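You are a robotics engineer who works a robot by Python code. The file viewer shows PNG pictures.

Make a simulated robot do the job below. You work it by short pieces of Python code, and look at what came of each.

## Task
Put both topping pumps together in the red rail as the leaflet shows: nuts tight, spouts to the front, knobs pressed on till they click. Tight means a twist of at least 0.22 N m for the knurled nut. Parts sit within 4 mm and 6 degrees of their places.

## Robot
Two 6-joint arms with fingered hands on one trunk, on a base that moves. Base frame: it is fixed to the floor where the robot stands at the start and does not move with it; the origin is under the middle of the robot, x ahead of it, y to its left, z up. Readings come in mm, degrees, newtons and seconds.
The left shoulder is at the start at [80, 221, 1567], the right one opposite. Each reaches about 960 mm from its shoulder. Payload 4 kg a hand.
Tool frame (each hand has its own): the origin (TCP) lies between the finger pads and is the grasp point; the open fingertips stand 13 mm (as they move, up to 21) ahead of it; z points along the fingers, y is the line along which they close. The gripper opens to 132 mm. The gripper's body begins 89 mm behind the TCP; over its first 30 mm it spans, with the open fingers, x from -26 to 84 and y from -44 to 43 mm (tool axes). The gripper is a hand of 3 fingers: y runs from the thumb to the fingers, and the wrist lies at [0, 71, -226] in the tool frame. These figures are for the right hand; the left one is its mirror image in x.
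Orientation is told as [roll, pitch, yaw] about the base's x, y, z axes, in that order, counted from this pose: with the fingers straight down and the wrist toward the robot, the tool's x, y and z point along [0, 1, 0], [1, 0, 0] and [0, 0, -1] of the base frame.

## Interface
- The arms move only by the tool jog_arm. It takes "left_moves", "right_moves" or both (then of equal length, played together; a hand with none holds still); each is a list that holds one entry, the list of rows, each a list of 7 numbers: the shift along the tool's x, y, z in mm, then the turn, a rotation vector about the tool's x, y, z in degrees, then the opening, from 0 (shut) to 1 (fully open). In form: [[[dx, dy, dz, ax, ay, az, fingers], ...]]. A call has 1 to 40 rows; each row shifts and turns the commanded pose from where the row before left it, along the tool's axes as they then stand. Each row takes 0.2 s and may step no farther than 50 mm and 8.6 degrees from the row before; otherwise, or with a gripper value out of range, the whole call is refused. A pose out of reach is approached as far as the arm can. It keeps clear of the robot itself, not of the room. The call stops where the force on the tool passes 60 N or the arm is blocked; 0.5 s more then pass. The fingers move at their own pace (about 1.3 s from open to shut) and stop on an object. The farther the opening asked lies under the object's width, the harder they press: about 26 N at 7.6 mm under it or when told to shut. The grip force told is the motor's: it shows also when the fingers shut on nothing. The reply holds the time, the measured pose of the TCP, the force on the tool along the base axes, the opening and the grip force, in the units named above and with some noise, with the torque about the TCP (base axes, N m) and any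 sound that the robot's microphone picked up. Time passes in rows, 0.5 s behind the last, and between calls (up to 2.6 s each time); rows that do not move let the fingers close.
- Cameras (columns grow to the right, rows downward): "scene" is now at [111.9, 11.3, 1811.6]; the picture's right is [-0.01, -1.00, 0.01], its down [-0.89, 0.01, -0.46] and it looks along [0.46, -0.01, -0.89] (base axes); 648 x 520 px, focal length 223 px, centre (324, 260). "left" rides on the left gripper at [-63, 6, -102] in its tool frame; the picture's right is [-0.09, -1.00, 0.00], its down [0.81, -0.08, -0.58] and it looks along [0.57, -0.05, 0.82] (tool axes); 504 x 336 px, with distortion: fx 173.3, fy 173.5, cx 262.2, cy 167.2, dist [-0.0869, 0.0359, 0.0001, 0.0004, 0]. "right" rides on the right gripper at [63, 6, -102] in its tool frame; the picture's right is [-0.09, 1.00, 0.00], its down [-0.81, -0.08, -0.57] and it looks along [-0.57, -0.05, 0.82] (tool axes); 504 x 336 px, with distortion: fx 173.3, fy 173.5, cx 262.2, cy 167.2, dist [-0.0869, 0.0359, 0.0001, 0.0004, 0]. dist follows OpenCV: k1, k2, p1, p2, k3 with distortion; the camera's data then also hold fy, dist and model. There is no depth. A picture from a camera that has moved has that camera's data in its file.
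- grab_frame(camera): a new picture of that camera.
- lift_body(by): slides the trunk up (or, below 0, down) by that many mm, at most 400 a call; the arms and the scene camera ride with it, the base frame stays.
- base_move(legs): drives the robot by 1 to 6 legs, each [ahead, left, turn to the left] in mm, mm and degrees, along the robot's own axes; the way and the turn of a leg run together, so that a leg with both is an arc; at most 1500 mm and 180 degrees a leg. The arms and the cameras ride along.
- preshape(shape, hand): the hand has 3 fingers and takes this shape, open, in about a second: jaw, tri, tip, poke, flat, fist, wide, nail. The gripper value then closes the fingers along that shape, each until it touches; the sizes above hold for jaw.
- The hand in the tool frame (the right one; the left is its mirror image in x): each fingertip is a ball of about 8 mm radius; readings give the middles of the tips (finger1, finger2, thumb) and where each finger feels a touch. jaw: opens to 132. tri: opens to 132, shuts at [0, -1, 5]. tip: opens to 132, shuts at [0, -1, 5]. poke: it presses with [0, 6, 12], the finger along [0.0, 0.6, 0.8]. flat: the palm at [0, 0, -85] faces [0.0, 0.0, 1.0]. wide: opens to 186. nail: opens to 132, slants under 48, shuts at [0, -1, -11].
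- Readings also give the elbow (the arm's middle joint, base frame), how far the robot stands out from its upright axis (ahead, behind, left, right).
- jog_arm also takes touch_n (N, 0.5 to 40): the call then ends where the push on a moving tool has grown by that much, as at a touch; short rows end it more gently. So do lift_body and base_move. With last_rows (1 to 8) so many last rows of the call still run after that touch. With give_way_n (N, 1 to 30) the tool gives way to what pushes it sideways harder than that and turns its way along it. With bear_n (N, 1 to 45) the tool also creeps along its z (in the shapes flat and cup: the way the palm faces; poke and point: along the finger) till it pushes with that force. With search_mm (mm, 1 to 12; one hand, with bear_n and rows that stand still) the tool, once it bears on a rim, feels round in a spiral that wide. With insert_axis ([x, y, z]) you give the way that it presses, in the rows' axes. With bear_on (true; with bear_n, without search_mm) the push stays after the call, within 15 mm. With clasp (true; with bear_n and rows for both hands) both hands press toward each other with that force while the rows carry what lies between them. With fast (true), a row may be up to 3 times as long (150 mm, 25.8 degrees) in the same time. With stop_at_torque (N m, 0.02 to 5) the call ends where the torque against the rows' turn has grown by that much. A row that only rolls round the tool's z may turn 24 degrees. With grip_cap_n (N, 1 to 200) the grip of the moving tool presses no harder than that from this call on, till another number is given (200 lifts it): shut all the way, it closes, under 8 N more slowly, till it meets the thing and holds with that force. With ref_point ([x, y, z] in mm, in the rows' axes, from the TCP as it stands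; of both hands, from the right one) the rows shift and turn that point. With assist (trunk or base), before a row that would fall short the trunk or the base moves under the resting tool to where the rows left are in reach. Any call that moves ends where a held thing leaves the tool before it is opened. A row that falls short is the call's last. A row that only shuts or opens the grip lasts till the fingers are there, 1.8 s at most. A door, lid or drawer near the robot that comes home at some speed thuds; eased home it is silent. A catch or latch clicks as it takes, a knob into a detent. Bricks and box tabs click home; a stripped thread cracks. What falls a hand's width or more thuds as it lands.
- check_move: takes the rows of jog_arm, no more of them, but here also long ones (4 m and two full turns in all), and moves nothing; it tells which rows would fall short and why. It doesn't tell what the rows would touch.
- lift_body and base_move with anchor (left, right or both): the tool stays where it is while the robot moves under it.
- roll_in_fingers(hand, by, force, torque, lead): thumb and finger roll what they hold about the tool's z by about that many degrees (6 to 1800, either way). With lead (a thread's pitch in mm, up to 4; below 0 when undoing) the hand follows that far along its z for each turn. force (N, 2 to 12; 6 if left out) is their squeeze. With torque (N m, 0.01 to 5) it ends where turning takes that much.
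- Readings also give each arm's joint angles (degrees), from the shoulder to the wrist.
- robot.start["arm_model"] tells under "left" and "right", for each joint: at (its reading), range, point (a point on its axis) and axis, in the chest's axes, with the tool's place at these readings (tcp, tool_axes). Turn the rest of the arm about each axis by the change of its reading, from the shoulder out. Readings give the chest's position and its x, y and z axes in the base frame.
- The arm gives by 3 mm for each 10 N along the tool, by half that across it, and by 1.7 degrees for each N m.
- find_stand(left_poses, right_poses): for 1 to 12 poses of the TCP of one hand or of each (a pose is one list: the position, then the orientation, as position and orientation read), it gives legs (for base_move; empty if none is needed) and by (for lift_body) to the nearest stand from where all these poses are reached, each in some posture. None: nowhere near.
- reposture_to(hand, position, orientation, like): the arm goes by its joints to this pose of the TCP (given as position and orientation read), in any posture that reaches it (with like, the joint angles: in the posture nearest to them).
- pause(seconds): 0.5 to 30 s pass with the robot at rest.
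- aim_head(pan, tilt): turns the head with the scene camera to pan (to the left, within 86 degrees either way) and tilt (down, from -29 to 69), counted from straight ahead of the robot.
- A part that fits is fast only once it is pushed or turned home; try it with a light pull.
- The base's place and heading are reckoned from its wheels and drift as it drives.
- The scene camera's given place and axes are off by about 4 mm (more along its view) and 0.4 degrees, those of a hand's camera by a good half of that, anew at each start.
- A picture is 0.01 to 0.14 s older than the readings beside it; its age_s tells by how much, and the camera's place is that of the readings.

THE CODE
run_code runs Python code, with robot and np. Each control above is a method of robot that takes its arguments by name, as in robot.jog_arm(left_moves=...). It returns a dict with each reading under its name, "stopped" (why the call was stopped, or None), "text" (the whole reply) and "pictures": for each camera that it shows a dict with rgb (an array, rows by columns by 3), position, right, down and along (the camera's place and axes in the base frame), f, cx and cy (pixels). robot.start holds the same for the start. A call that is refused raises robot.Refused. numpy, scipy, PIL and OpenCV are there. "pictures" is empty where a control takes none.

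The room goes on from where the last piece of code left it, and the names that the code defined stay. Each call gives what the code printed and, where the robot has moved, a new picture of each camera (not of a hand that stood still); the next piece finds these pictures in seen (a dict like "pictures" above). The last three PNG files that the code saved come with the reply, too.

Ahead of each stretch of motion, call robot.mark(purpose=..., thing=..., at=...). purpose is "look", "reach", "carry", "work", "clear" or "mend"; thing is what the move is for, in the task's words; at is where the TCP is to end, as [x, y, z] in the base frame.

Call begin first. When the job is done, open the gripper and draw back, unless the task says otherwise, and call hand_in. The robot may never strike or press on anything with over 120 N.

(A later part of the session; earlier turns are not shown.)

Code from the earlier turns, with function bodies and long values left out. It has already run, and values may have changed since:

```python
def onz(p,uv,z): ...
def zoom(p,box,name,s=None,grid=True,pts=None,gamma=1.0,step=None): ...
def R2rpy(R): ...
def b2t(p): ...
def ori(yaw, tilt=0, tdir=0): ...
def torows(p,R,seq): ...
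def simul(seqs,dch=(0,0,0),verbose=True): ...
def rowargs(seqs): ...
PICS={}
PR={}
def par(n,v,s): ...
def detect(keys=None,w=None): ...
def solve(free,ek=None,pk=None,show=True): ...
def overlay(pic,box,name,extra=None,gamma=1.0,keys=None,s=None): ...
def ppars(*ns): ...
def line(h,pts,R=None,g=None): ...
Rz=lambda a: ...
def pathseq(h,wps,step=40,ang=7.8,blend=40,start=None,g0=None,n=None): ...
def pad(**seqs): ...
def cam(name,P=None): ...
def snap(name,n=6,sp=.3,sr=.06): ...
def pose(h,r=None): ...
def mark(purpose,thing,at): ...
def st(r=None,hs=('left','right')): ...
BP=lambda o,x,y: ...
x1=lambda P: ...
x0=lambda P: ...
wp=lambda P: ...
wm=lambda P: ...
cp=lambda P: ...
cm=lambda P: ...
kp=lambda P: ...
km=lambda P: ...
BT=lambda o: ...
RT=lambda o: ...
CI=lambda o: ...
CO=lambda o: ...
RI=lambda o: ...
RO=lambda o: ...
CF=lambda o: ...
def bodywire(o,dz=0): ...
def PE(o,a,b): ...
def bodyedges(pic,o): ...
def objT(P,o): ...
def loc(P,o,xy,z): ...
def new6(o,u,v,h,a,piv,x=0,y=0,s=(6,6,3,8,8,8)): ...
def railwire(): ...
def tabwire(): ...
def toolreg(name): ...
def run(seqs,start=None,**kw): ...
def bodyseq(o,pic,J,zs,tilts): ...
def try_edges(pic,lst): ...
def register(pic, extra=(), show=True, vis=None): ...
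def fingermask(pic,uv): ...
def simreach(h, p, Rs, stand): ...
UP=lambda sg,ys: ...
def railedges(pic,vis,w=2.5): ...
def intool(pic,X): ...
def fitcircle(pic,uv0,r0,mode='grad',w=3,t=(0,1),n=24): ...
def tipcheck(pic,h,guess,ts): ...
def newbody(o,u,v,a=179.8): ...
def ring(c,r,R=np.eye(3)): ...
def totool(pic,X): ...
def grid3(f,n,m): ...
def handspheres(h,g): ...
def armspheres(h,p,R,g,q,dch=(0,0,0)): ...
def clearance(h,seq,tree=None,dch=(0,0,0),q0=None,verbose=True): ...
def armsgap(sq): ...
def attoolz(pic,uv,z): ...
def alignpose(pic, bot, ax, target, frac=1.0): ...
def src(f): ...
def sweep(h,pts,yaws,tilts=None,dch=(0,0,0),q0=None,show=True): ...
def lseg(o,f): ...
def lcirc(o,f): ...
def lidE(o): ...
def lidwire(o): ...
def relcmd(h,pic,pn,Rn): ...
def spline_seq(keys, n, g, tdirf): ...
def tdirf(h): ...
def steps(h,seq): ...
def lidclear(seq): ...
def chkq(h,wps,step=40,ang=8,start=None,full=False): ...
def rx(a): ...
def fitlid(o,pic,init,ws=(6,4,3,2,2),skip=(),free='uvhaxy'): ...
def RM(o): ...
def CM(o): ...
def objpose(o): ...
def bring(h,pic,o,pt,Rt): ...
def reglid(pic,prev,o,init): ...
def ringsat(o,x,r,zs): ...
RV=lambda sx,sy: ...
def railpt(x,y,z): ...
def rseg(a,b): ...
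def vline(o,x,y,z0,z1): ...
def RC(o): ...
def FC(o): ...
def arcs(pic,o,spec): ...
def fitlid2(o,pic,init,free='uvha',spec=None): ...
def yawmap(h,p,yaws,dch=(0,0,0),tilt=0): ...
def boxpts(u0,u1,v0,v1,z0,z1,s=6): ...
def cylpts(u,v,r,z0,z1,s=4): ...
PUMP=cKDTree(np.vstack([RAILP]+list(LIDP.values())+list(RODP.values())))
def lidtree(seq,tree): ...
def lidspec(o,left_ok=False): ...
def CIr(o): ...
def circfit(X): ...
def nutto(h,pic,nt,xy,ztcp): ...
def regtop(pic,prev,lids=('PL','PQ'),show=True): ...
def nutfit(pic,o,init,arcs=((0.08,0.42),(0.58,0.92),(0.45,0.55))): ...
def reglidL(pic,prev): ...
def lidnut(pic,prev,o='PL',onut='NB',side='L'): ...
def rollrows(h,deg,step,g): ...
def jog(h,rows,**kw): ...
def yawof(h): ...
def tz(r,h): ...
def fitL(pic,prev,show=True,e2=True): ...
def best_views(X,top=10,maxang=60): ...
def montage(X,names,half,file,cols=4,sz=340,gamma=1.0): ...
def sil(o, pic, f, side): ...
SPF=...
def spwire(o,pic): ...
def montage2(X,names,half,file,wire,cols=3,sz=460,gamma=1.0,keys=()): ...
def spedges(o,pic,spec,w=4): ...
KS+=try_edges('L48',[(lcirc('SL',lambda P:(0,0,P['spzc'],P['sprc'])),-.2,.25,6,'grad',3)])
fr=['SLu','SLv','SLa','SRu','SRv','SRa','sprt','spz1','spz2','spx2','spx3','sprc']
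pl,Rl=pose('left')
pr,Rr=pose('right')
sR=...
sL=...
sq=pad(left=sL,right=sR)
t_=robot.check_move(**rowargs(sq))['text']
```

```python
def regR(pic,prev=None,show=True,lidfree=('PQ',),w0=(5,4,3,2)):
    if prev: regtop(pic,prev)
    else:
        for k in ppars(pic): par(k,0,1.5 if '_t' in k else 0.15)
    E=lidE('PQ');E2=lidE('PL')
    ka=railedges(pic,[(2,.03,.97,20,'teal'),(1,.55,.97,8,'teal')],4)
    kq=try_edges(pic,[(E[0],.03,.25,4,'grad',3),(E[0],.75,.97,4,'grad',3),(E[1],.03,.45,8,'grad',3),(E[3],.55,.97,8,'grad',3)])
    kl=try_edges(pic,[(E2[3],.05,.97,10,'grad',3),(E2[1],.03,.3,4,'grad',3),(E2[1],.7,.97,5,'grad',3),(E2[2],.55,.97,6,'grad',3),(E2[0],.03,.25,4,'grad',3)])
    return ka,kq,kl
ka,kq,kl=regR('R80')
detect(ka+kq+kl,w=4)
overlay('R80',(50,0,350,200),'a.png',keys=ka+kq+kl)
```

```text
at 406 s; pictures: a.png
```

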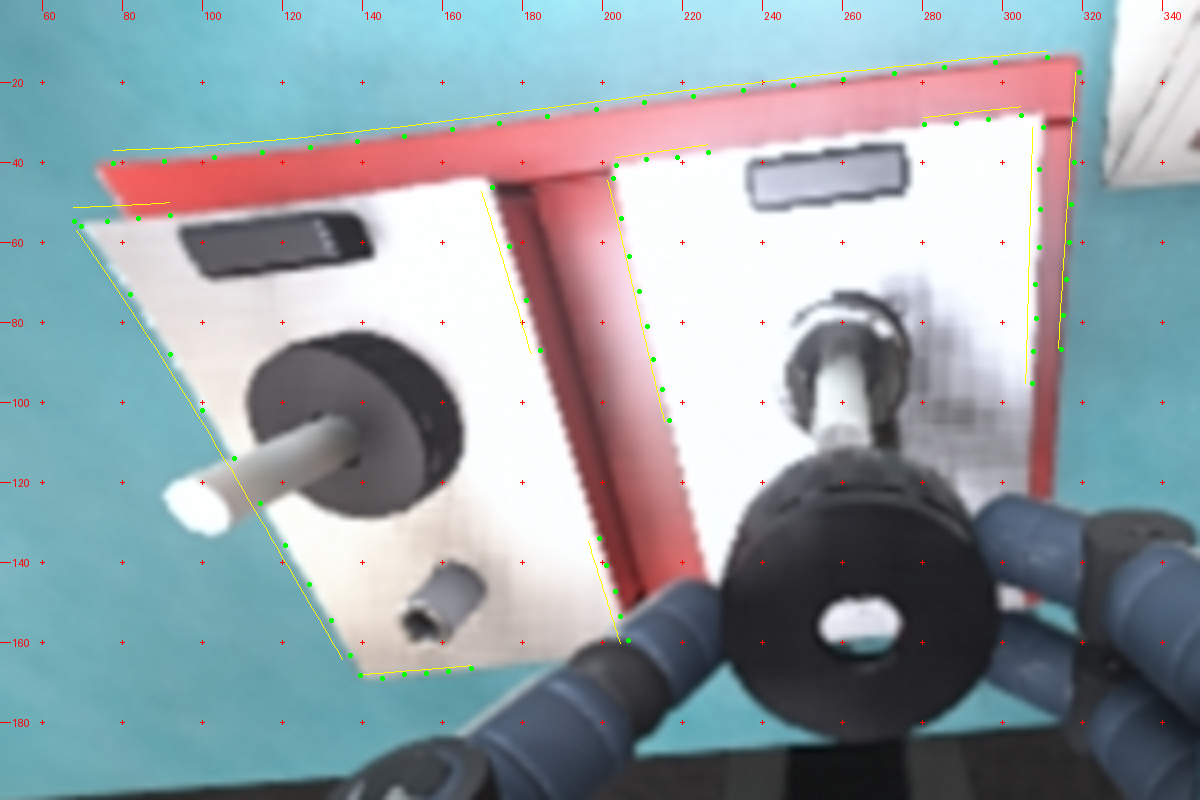

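```python
for w in (4,2): detect(ka+kq+kl,w=w); solve(ppars('R80'),ka+kq+kl,[],show=(w==2))
print({k:round(PR[k],2) for k in ppars('R80')})
print({k:round(PR[k],2) for k in ('PQu','PQv','PQh','PQa','PLu','PLv','PLh','PLa')})
preg,Rreg=toolreg('R80');print(preg.round(1),R2rpy(Rreg).round(1))
# nut in the hand
def nutin(pic,ztop=None,arcs=((0.1,0.4),(0.6,0.9),(0.43,0.57))):
    c0_=totool(pic,[0,1,-3])[0]
    ks=nutfit(pic,'NB',(c0_[0],c0_[1],c0_[2],0),arcs)
    return ks,intool(pic,[PR['NBu'],PR['NBv'],PR['NBh']])[0]
k79,nt79=nutin('R79',arcs=((0.0,0.45),(0.5,.95)));print('R79',nt79.round(2))
overlay('R79',(215,100,315,200),'b.png',keys=k79)
k80,nt80=nutin('R80',arcs=((0.3,0.7),(0.2,.28),(.72,.8)));print('R80',nt80.round(2))
ex=[ring((PR['PQu'],PR['PQv'],z_),r_) for z_,r_ in ((870,16),(885,16))]+[ring((659.5,-173,944),5.75)]+[ring((PR['PLu'],PR['PLv'],z_),r_) for z_,r_ in ((892,24.2),(944,5.75))]
overlay('R80',(80,60,320,200),'a.png',keys=k80,extra=ex)
zoom(PICS['R80'],(235,65,290,125),'c.png',gamma=1.5)
```

```text
rms px {'R80_1x': 0.55, 'R80_4x': 0.64, 'R80_5x': 0.75, 'R80_7x': 0.57, 'R80_8x': 0.78}
{'R80_t0': 1.97, 'R80_t1': 1.93, 'R80_t2': 0.98, 'R80_r0': -0.12, 'R80_r1': -0.16, 'R80_r2': 0.26}
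{'PQu': 660.14, 'PQv': -173.67, 'PQh': 869.34, 'PQa': 180.5, 'PLu': 661.35, 'PLv': -30.23, 'PLh': 870.16, 'PLa': 179.61}
[ 637.4 -171.1  979.8] [ -0.   -0.9 -90.3]
NBu=450.60±0.18  NBv=-669.88±0.28  NBh=763.35±0.45
rms px {'R79_0x': 0.5}
R79 [-1.2   2.17 -3.24]
NBu=636.66±0.34  NBv=-173.05±0.09  NBh=983.21±0.34
rms px {'R80_12x': 0.54}
R80 [-0.7   2.03 -3.42]
at 406 s; pictures: b.png, a.png, c.png
```

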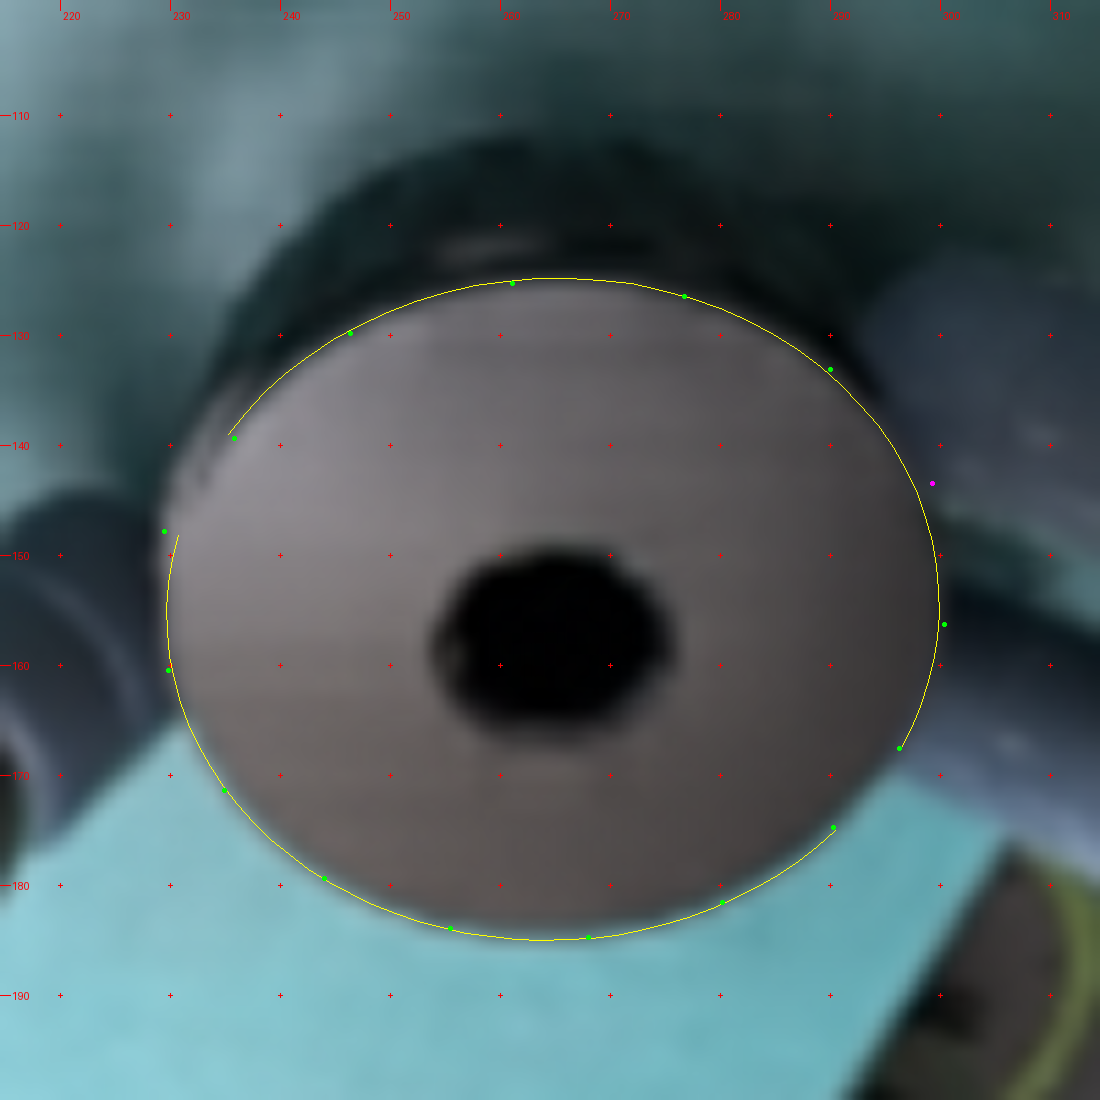

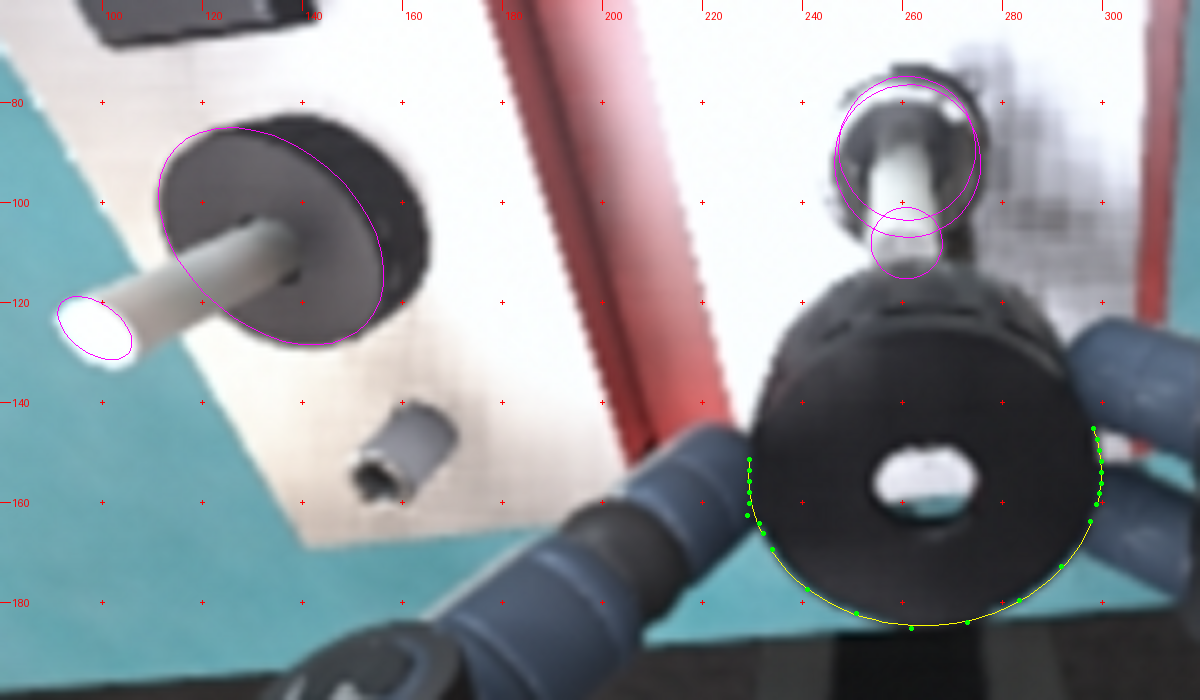

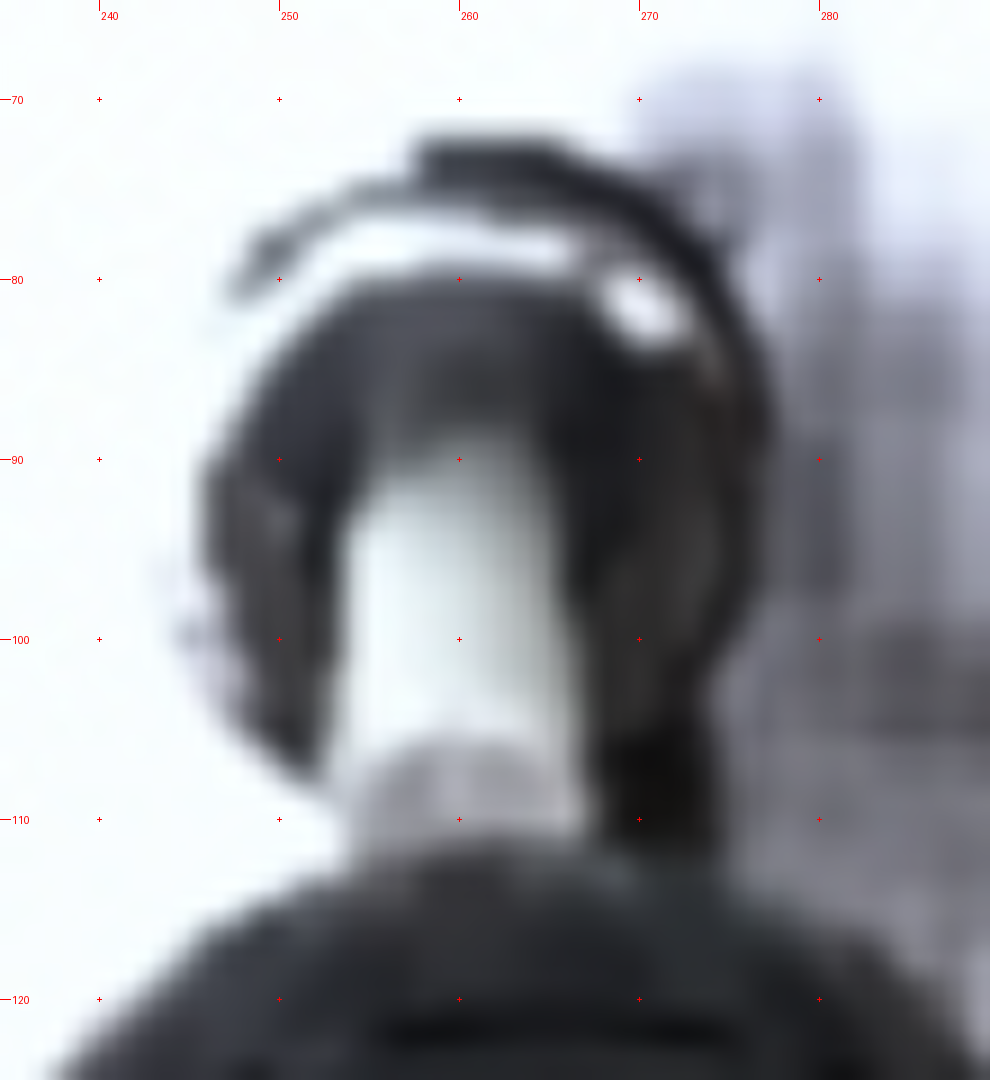

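```python
c=cam('R80');rodR=onz(c,(260.3,110.8),944);print(rodR.round(1), onz(c,(260.8,93.3),885).round(1))
nt=np.array([-0.9,2.1,-3.3])
pA,RA=nutto('right','R80',nt,rodR[:2],966)
pB,_=nutto('right','R80',nt,rodR[:2],936)
print(pA,pB)
mark('carry','second knurled nut',nutto('right','R80',nt,(659.3,-173),892)[0])
p,R=pose('right')
s=pathseq('right',[(pA+[0,0,7],RA,0),(pA-[0,0,8],RA,0)],step=12,blend=6)
run({'right':s})
r=run(line('right',[(pB,5)],RA),touch_n=3)
snap('R81');zoom(PICS['R81'],(130,0,400,220),'a.png')
```

```text
[ 657.5 -172.4  944. ] [ 659.2 -173.3  885. ]
[ 656.67 -172.46  964.93] [ 656.74 -172.46  934.93]
right p [ 656.7 -172.1  956.8] rpy [  0.   -0.9 -90. ] F [-0.7 -0.2 -0.2] T [-0.    0.02  0.03] w 42.3 gf 11.9 q [-22, -9, 0, 120, 36, -92, 119] touch [[9.4, 23.2, 5.3], [-10.3, 23.6, 4.6], [-0.6, -24.1, 4.6]]
t 407.4 stopped None chest z 1480.9
right p [ 657.1 -172.7  935. ] rpy [  0.1  -0.8 -90.1] F [-0.2  0.1 -0.1] T [-0.   -0.01  0.  ] w 42.3 gf 11.8 q [-22, -10, 0, 117, 36, -89, 117] touch [[9.2, 23.6, 5.0], [-9.8, 24.0, 4.2], [-1.7, -23.8, 3.4]]
t 408.9 stopped None chest z 1480.9
at 409 s; pictures: scene, right, a.png
```

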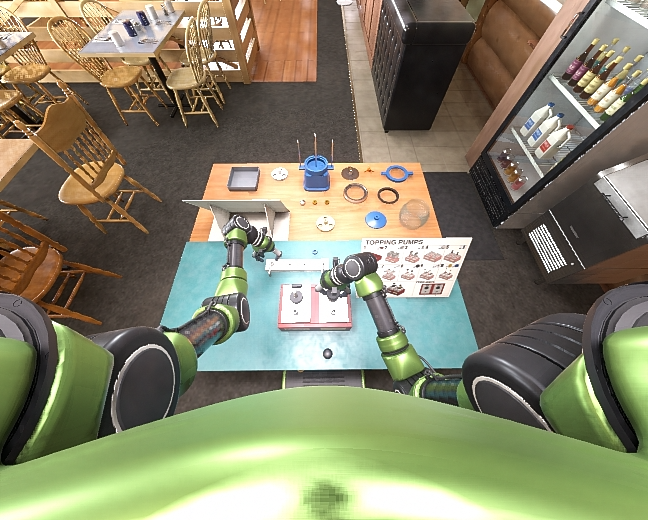

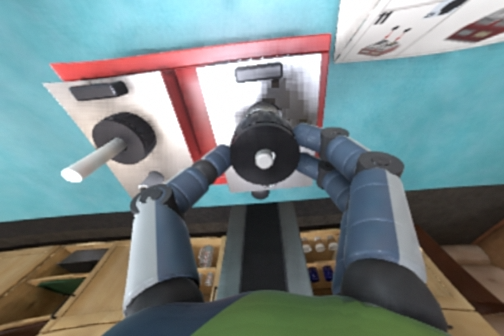

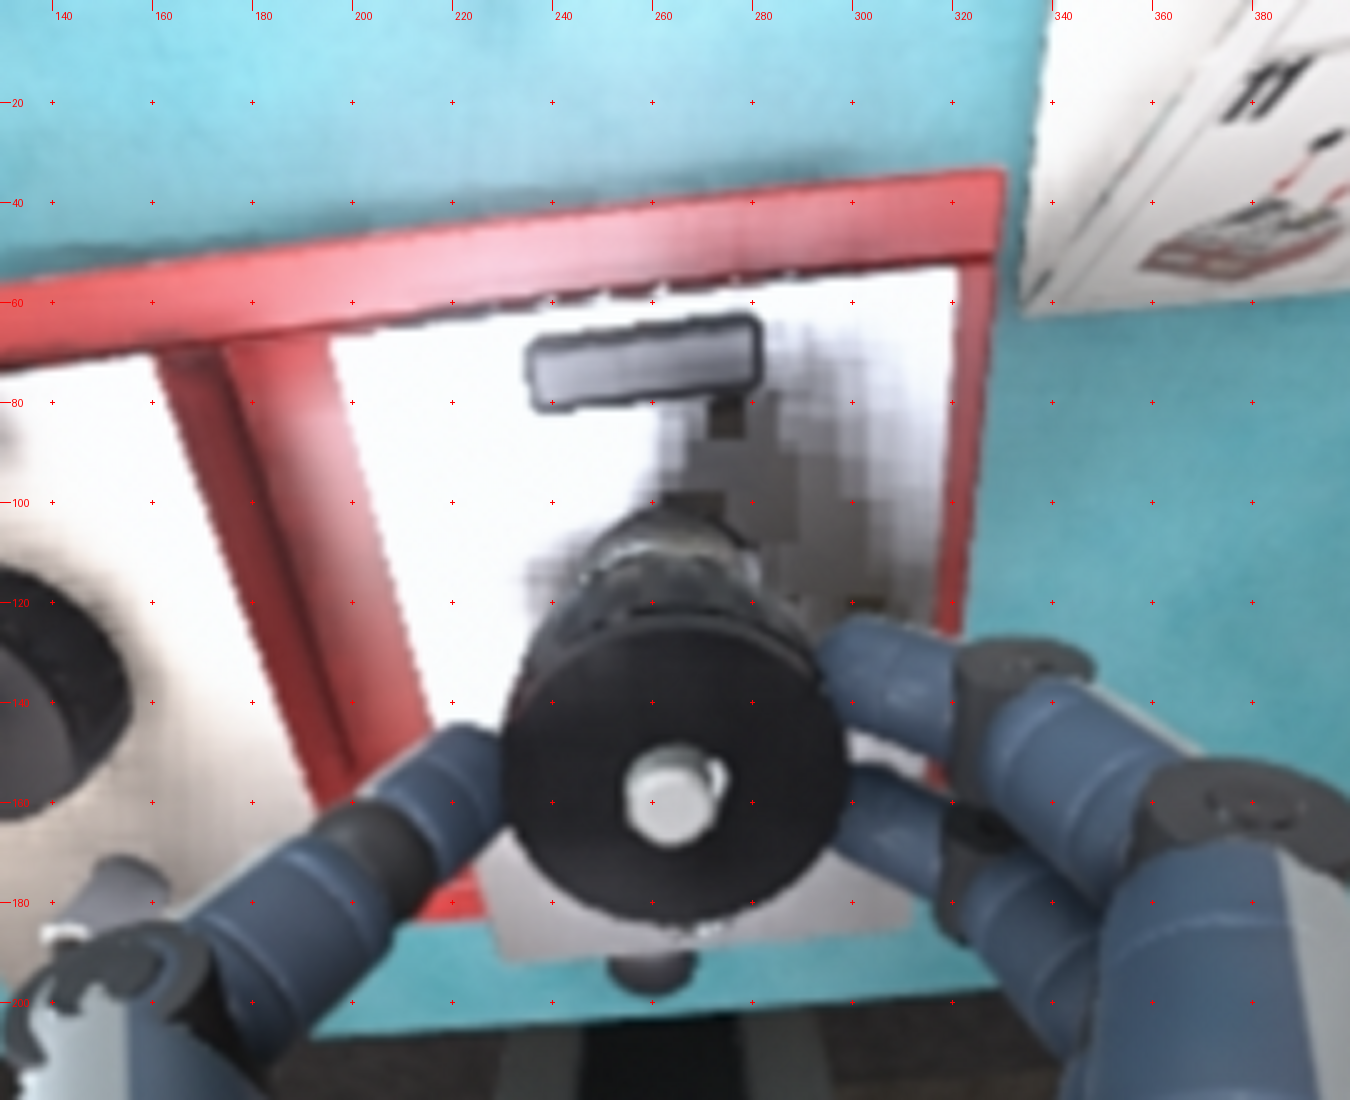

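```python
def fitR(pic,prev,show=True,free=True):
    regtop(pic,prev)
    E=lidE('PQ');E2=lidE('PL')
    ka=railedges(pic,[(2,.03,.65,18,'teal'),(1,.9,.99,3,'teal')],4)
    kk=try_edges(pic,[(E[0],.03,.25,4,'grad',3),(E[0],.75,.97,4,'grad',3),(E[1],.03,.22,6,'grad',3),(E[3],.65,.97,8,'grad',3),(E[2],.03,.25,4,'grad',3),(E[2],.75,.97,4,'grad',3),(E[3],.03,.2,3,'grad',3),(E[1],.8,.97,4,'grad',3)])
    k2=try_edges(pic,[(E2[1],.03,.55,10,'grad',3)])
    for w in (4,3): detect(ka+k2,w=w); solve(ppars(pic),ka+k2,[],show=False)
    fr=['PQu','PQv','PQa'] if free else []
    if free:
        for k in fr: par(k,PR[k],5)
        for w in (6,4,3,2,1.5): detect(kk,w=w); solve(fr,kk,[],show=False)
    else: detect(kk,w=3)
    solve(ppars(pic)+fr,ka+kk+k2,[],show=show)
    print({k:round(PR[k],2) for k in ppars(pic)})
    return ka+kk+k2
PQ0={k:PR[k] for k in ('PQu','PQv','PQa')}
ks=fitR('R81','R80',free=False)
overlay('R81',(130,20,400,220),'a.png',keys=ks,extra=[ring((659.5,-173.3,885),16)])
pC,RC_=nutto('right','R81',nt,(659.5,-173.3),908);print(pC,pose('right')[0])
```

```text
rms px {'R81_1x': 0.87, 'R81_5x': 0.55, 'R81_7x': 0.52, 'R81_9x': 0.94, 'R81_10x': 0.76}
{'R81_t0': 1.18, 'R81_t1': 1.36, 'R81_t2': 1.3, 'R81_r0': -0.02, 'R81_r1': -0.01, 'R81_r2': -0.1}
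[ 659.26 -172.66  906.68] [ 657.05 -172.72  934.95]
at 409 s; pictures: a.png
```

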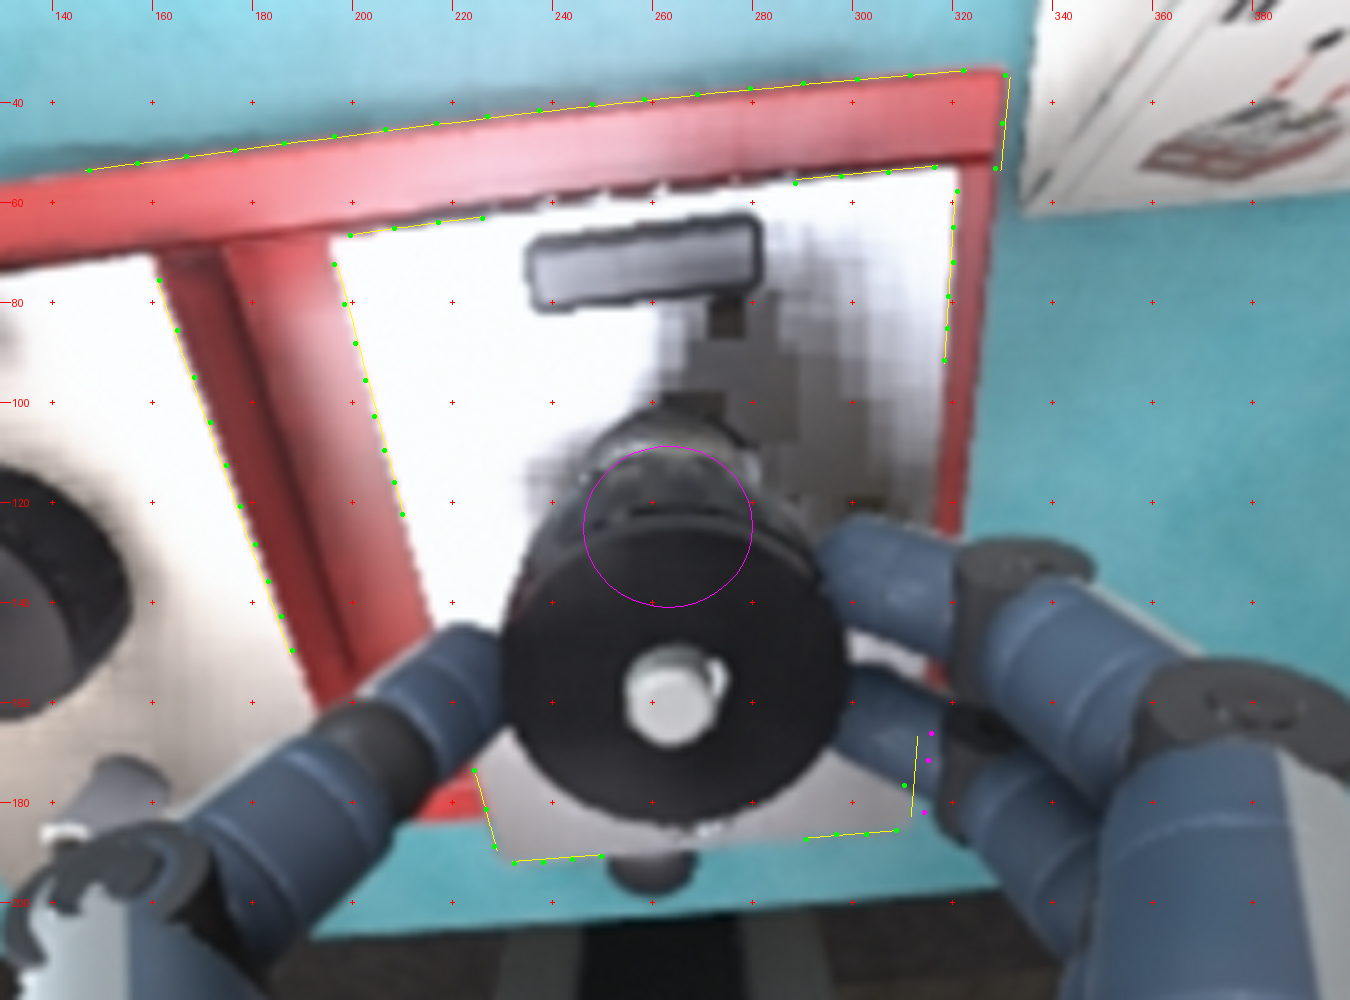

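```python
p,R=pose('right')
ctr=np.array([-0.2,0.9,0])
R60=Rz(30)@RC_
pC60=pC+RC_@ctr-R60@ctr
s=pathseq('right',[(pC60,R60,0)],step=8,ang=7.5)
print(robot.check_move(**rowargs({'right':s}))['text'][:80]); simul({'right':s})
yawmap('right',(659,-173,890),[-50,-58,-140,-145])
run({'right':s})
r=run(line('right',[(pC60-[0,0,20],2.5)],R60),touch_n=5)
snap('R82');zoom(PICS['R82'],(130,0,400,220),'a.png')
```

```text
every row is in reach
right fingertips at the last pose, as now bent (base frame
right rows 6 min margin 10.6 at 5 [-22, -3, 0, 105, 40, -104, 91] max err 0.0 end [-22, -3, 0, 105, 40, -104, 91]
(-50, [-21, -1, 0, 100, 40, -109, 81], 0, 6)
(-58, [-21, -2, 0, 101, 40, -104, 87], 0, 11)
(-140, [-30, -14, 0, 112, 7, -59, 169], 0, 3)
(-145, [-31, -14, 0, 112, 2, -58, 176], 0, -4)
right p [ 657.9 -173.2  904.6] rpy [  0.1  -0.8 -60.1] F [ 0.4 -0.  -0.7] T [ 0.04 -0.02  0.02] w 42.3 gf 12.5 q [-21, -5, 0, 107, 40, -104, 90] touch [[10.6, 22.8, 5.5], [-10.2, 24.2, 5.0], [-1.6, -23.9, 3.3]]
t 410.5 stopped None chest z 1480.9
right p [ 659.6 -172.7  893.4] rpy [ -0.2  -0.9 -59.9] F [-0.7  0.6 -0.2] T [ 0.03 -0.02 -0.01] w 43.0 gf 12.2 q [-21, -5, 0, 105, 40, -103, 89] touch [[8.5, 22.7, 4.4], [-9.7, 24.4, 5.1], [-0.4, -24.1, 3.4]]
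t 412.6 stopped stopped in row 8 (right hand): the force on the tool changed by as much as was asked; the commanded pose now lies on the row's line, as far along as the tool got chest z 1480.8
at 413 s; pictures: scene, right, a.png
```

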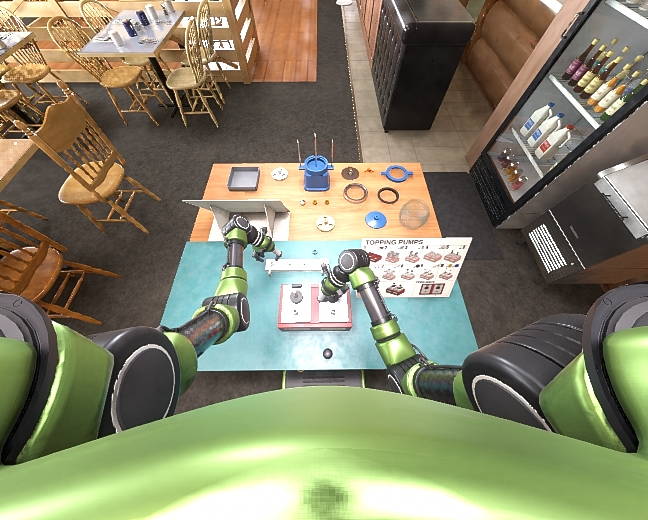

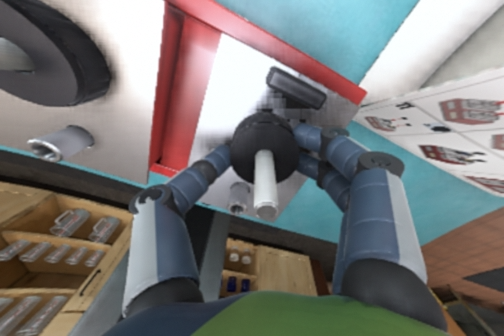

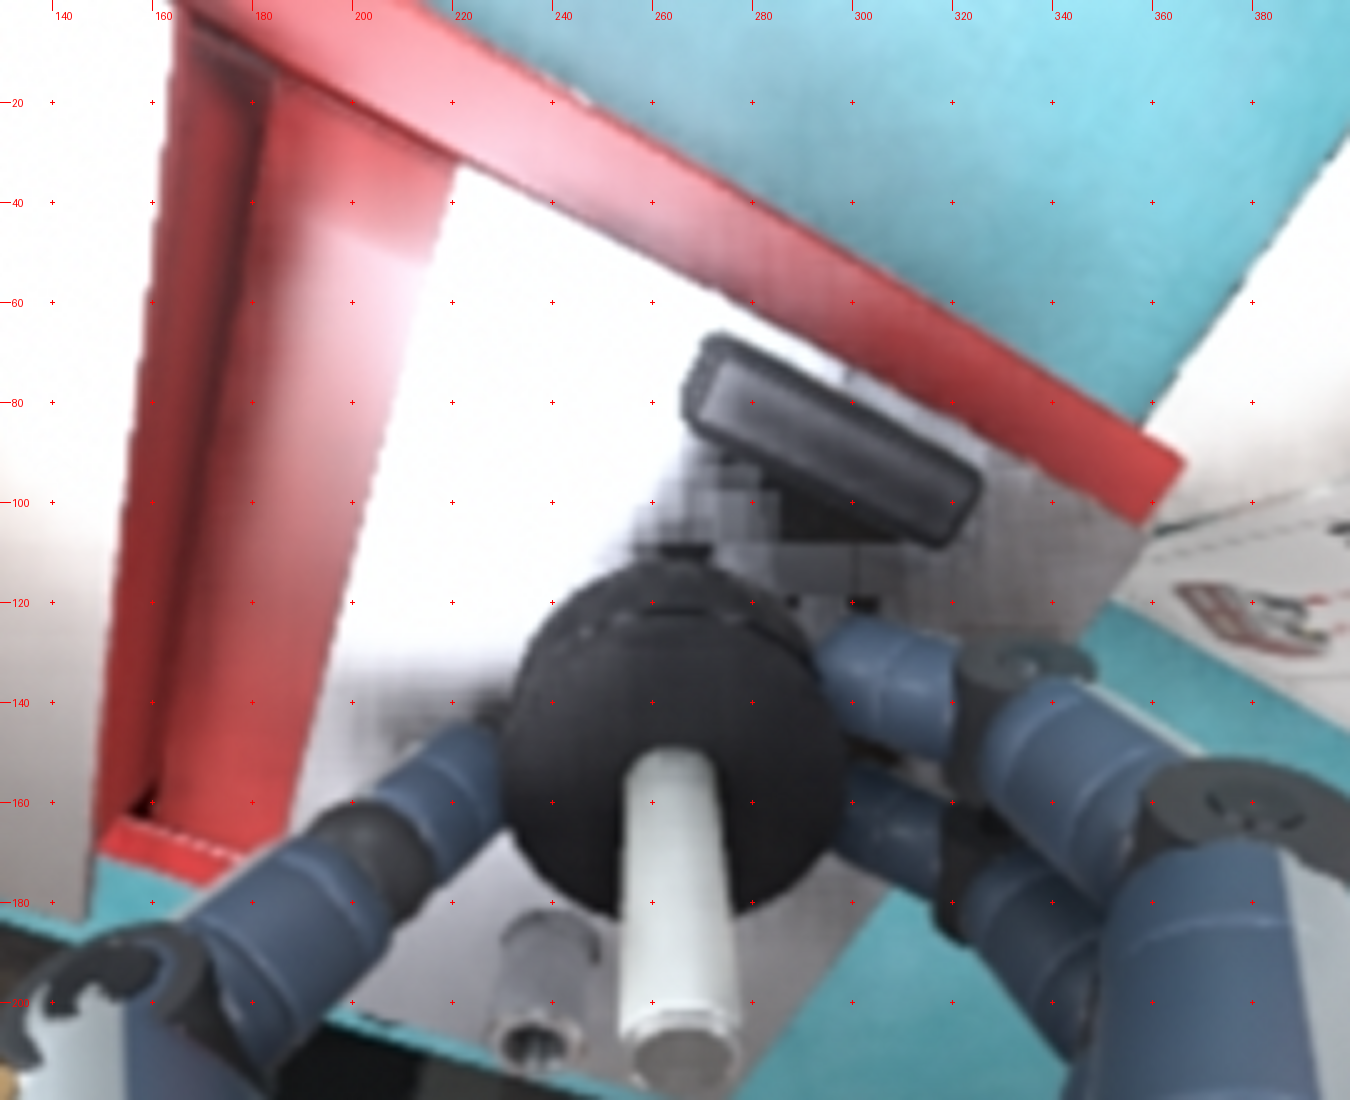

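```python
mark('work','right knurled nut',pose('right')[0]-[0,0,4.5])
r=jog('right',rollrows('right',78,13,0.0),bear_n=4,stop_at_torque=0.13);st(r,('right',))
snap('R83');zoom(PICS['R83'],(130,0,400,220),'a.png')
```

```text
right p [ 661.  -172.9  892.7] rpy [   0.5    0.1 -137.8] F [ 1.7 -0.2  0.9] T [-0.1   0.1   0.05] w 43.0 gf 12.0 q [-30, -16, 0, 115, 8, -59, 165] touch [[8.6, 23.1, 4.9], [-10.4, 24.1, 5.5], [-1.4, -23.6, 3.2]]
t 414.4 stopped None chest z 1480.9
at 414 s; pictures: scene, right, a.png
```

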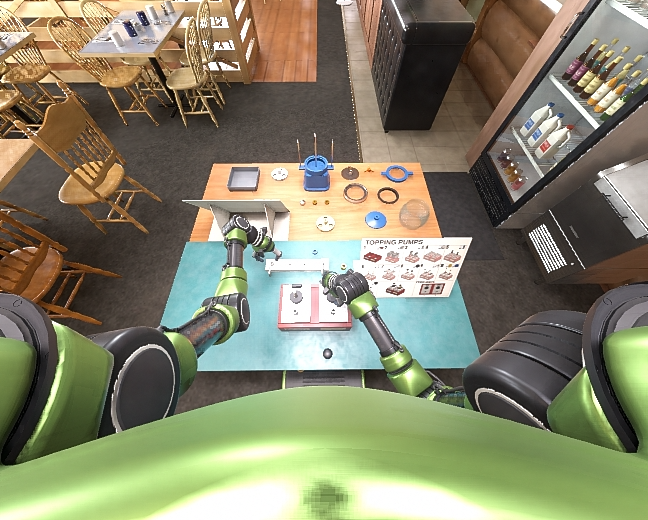

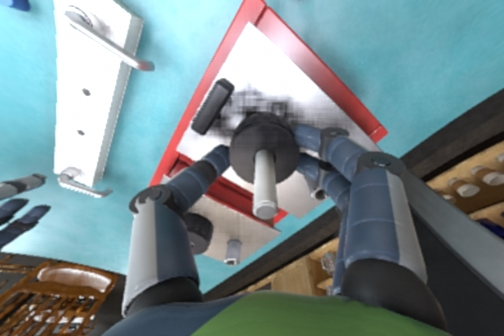

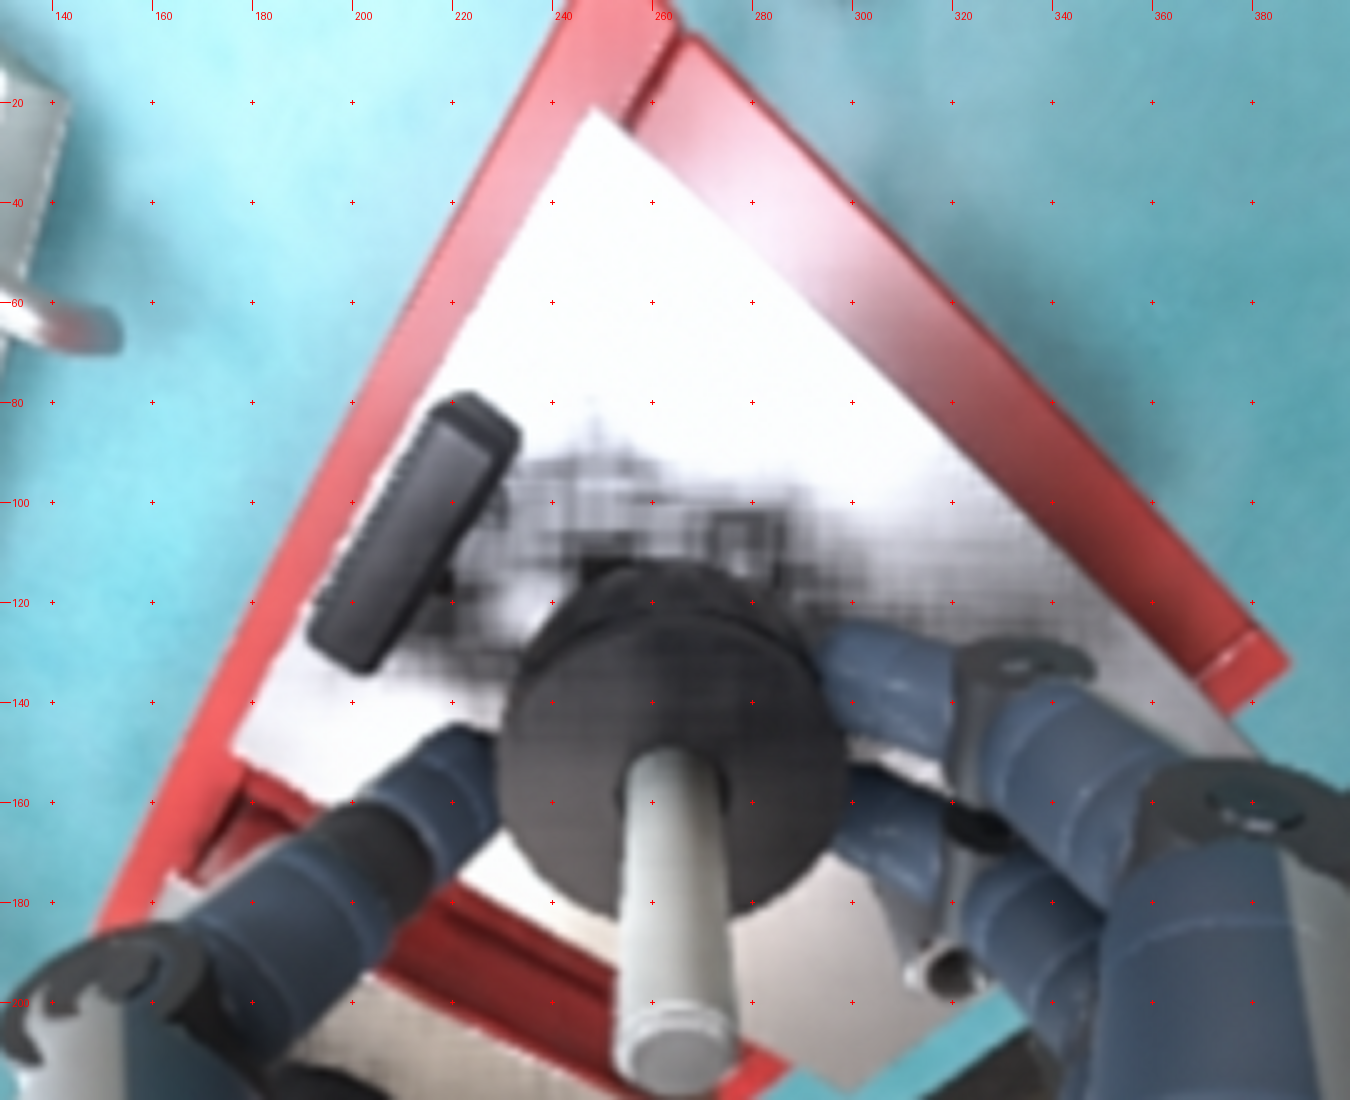

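```python
def stroke(h,deg=80,first=None,dz=0.3):
    rows=[[0,0,0,0,0,0,0.44]]
    if first is not None: rows+=[first]
    else: rows+=[]
    back=rollrows(h,-deg,22,0.44)
    r=jog(h,rows+back+[[0,0,dz,0,0,0,0.44],[0,0,0,0,0,0,0.0]],grip_cap_n=9)
    ya=yawof(h);Fa=b2t(r[h+'_force']).round(1)
    r=jog(h,rollrows(h,deg,14,0.0),stop_at_torque=0.13)
    print('t',r['t'],'yaw %.1f -> %.1f'%(ya,yawof(h)),'p',pose(h)[0].round(1),'F',Fa,b2t(r[h+'_force']).round(1),'Tz',tz(r,h),'w',r[h+'_grip_width'],r['stopped'])
    return r
p,R=pose('right')
first=torows(p,R,[(np.array([660.6,-172.7,p[2]]),ori(yawof('right')),0.44)])[0];print(np.round(first,2))
tot=78
r=stroke('right',80,first);tot+=80
for i in range(3):
    if r['stopped']: break
    r=stroke('right',80);tot+=80
st(r,('right',))
snap('R84');zoom(PICS['R84'],(130,0,400,220),'a.png')
```

```text
[-0.4   0.14 -0.   -0.06 -0.46 -0.    0.44]
t 420.2 yaw -57.7 -> -137.8 p [ 660.  -173.6  891.3] F [-0.2 -0.4 -0.1] [-0.7 -2.1  0.4] Tz 0.01 w 42.1 None
t 426.3 yaw -57.7 -> -137.7 p [ 659.  -173.7  890.9] F [-1.2  1.5  0.4] [ 1.8 -1.1 -0.1] Tz 0.04 w 42.7 None
t 431.9 yaw -57.9 -> -137.8 p [ 658.9 -173.1  890.8] F [ 0.5 -1.2  0. ] [ 1.3 -0.8  0.4] Tz 0.06 w 42.8 None
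t 437.4 yaw -57.9 -> -137.6 p [ 660.1 -173.   889.8] F [0.6 0.2 0.1] [ 1.7 -1.1 -1. ] Tz 0.01 w 43.2 None
right p [ 660.1 -173.   889.8] rpy [   0.2   -0.  -137.6] F [ 1.7 -1.1 -1. ] T [-0.05  0.    0.01] w 43.2 gf 8.9 q [-30, -16, 0, 114, 9, -58, 165] touch [[7.9, 24.2, 5.7], [-8.9, 23.4, 5.4], [-0.1, -22.8, 4.7]]
t 437.4 stopped None chest z 1480.9
at 437 s; pictures: scene, right, a.png
```

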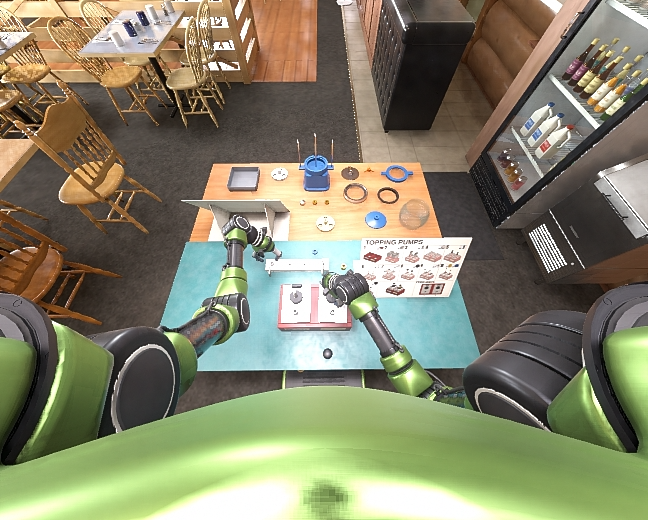

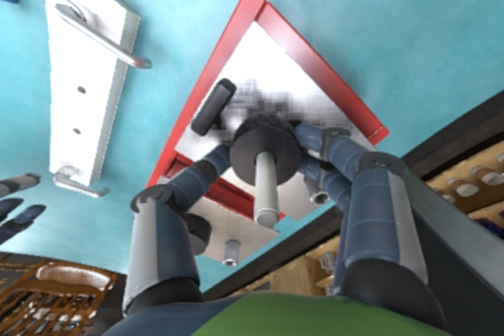

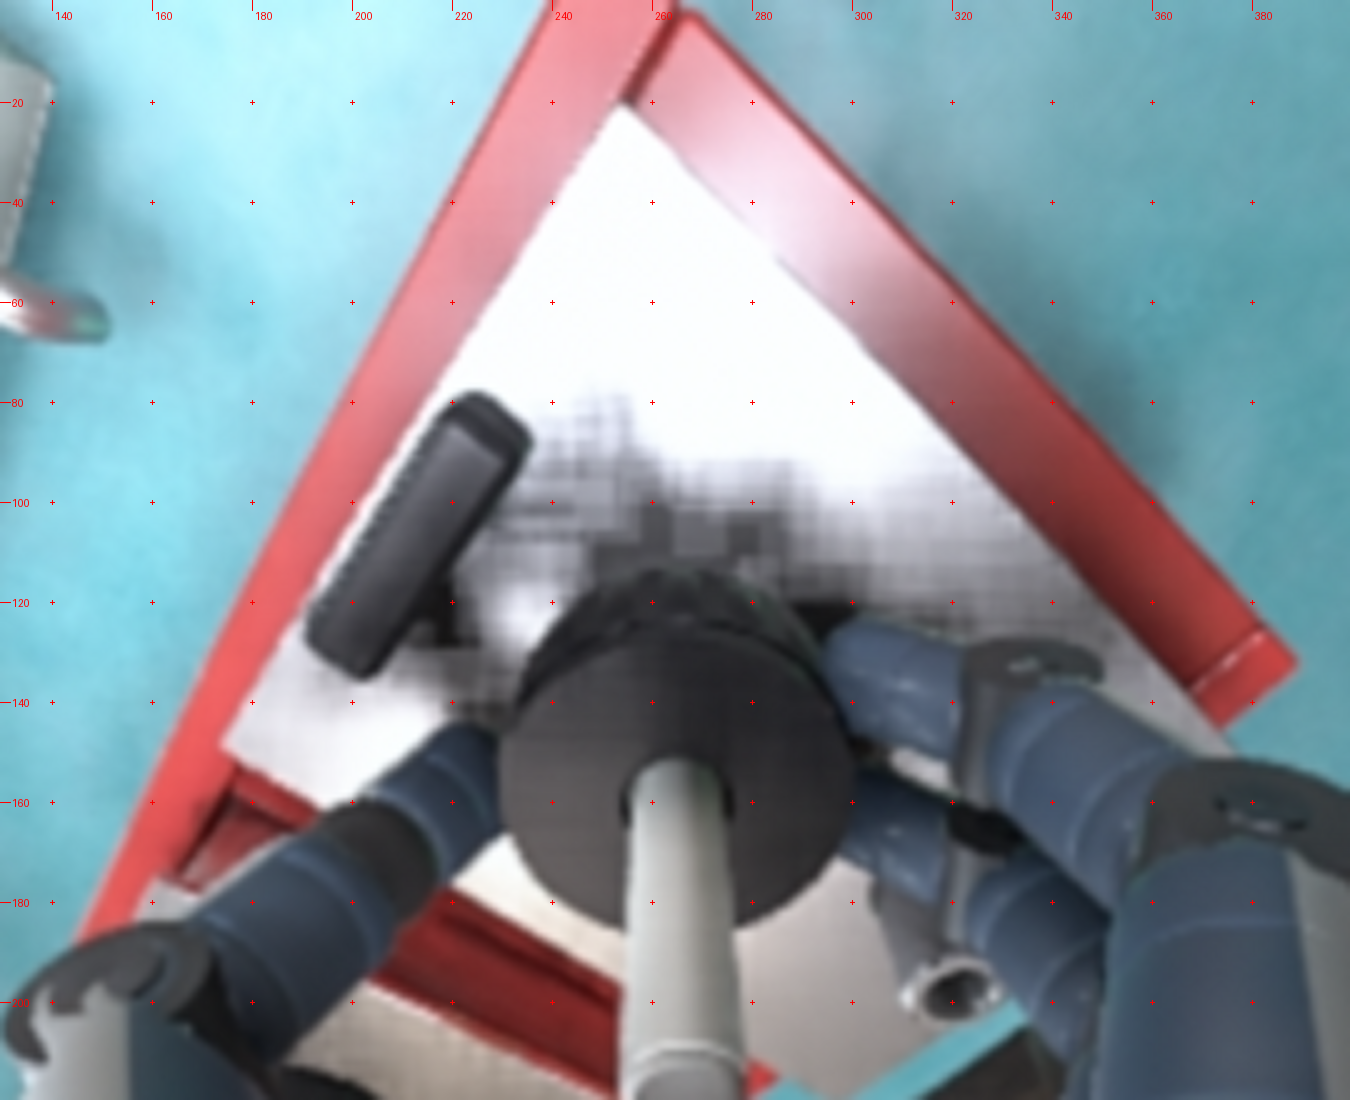

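```python
for i in range(10):
    r=stroke('right',80,dz=0.15);tot+=80
    if r['stopped']: break
print(tot);st(r,('right',))
snap('R85');zoom(PICS['R85'],(130,0,400,220),'a.png')
```

```text
t 443.5 yaw -57.9 -> -137.8 p [ 658.9 -173.4  891.4] F [-0.2  0.9  1.6] [ 1.2 -1.6 -0.4] Tz 0.03 w 43.5 None
t 448.9 yaw -57.8 -> -137.7 p [ 658.5 -172.7  889.8] F [-0.4  0.7  0.6] [ 1.7 -0.5 -0.1] Tz 0.04 w 42.0 None
t 455.2 yaw -57.9 -> -137.5 p [ 659.4 -174.3  890.3] F [-0.7  1.7  0. ] [ 3.  -0.7  0.2] Tz 0.06 w 43.2 None
t 461.2 yaw -58.0 -> -137.6 p [ 659.2 -172.2  890.7] F [ 0.9  0.  -0.2] [ 1.8 -1.3 -0.3] Tz 0.03 w 43.3 None
t 466.8 yaw -57.6 -> -137.6 p [ 659.8 -173.7  889.4] F [-1.2  0.5 -0.8] [ 1.1 -2.7  0.6] Tz 0.05 w 42.7 None
t 472.6 yaw -57.6 -> -137.7 p [ 658.7 -174.2  888.6] F [-0.4  1.4  0.5] [ 0.7 -1.4 -0.2] Tz 0.01 w 42.2 None
t 478.0 yaw -57.7 -> -137.7 p [ 659.1 -173.5  888.9] F [0.7 0.4 0.7] [ 1.6 -1.8 -0.8] Tz 0.06 w 42.0 None
t 483.4 yaw -57.9 -> -137.4 p [ 659.4 -174.   889.7] F [0.6 0.1 0.1] [ 0.5 -2.6 -0.1] Tz 0.05 w 41.9 None
t 489.1 yaw -57.6 -> -133.7 p [ 659.6 -172.8  888.7] F [ 0.6  0.7 -0.5] [-1.  -0.1 -0.1] Tz -0.07 w 43.1 stopped in row 6 (right hand): the torque grew by the amount asked; the commanded pose is now the measured one
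1118
right p [ 659.6 -172.8  888.7] rpy [  -0.1   -0.5 -133.7] F [-1.  -0.1 -0.1] T [-0.01  0.04 -0.07] w 43.1 gf 8.7 q [-28, -16, 0, 114, 13, -60, 159] touch [[9.4, 22.8, 5.1], [-9.6, 23.1, 5.0], [1.7, -23.7, 3.7]]
t 489.1 stopped stopped in row 6 (right hand): the torque grew by the amount asked; the commanded pose is now the measured one chest z 1480.9
at 489 s; pictures: scene, right, a.png
```

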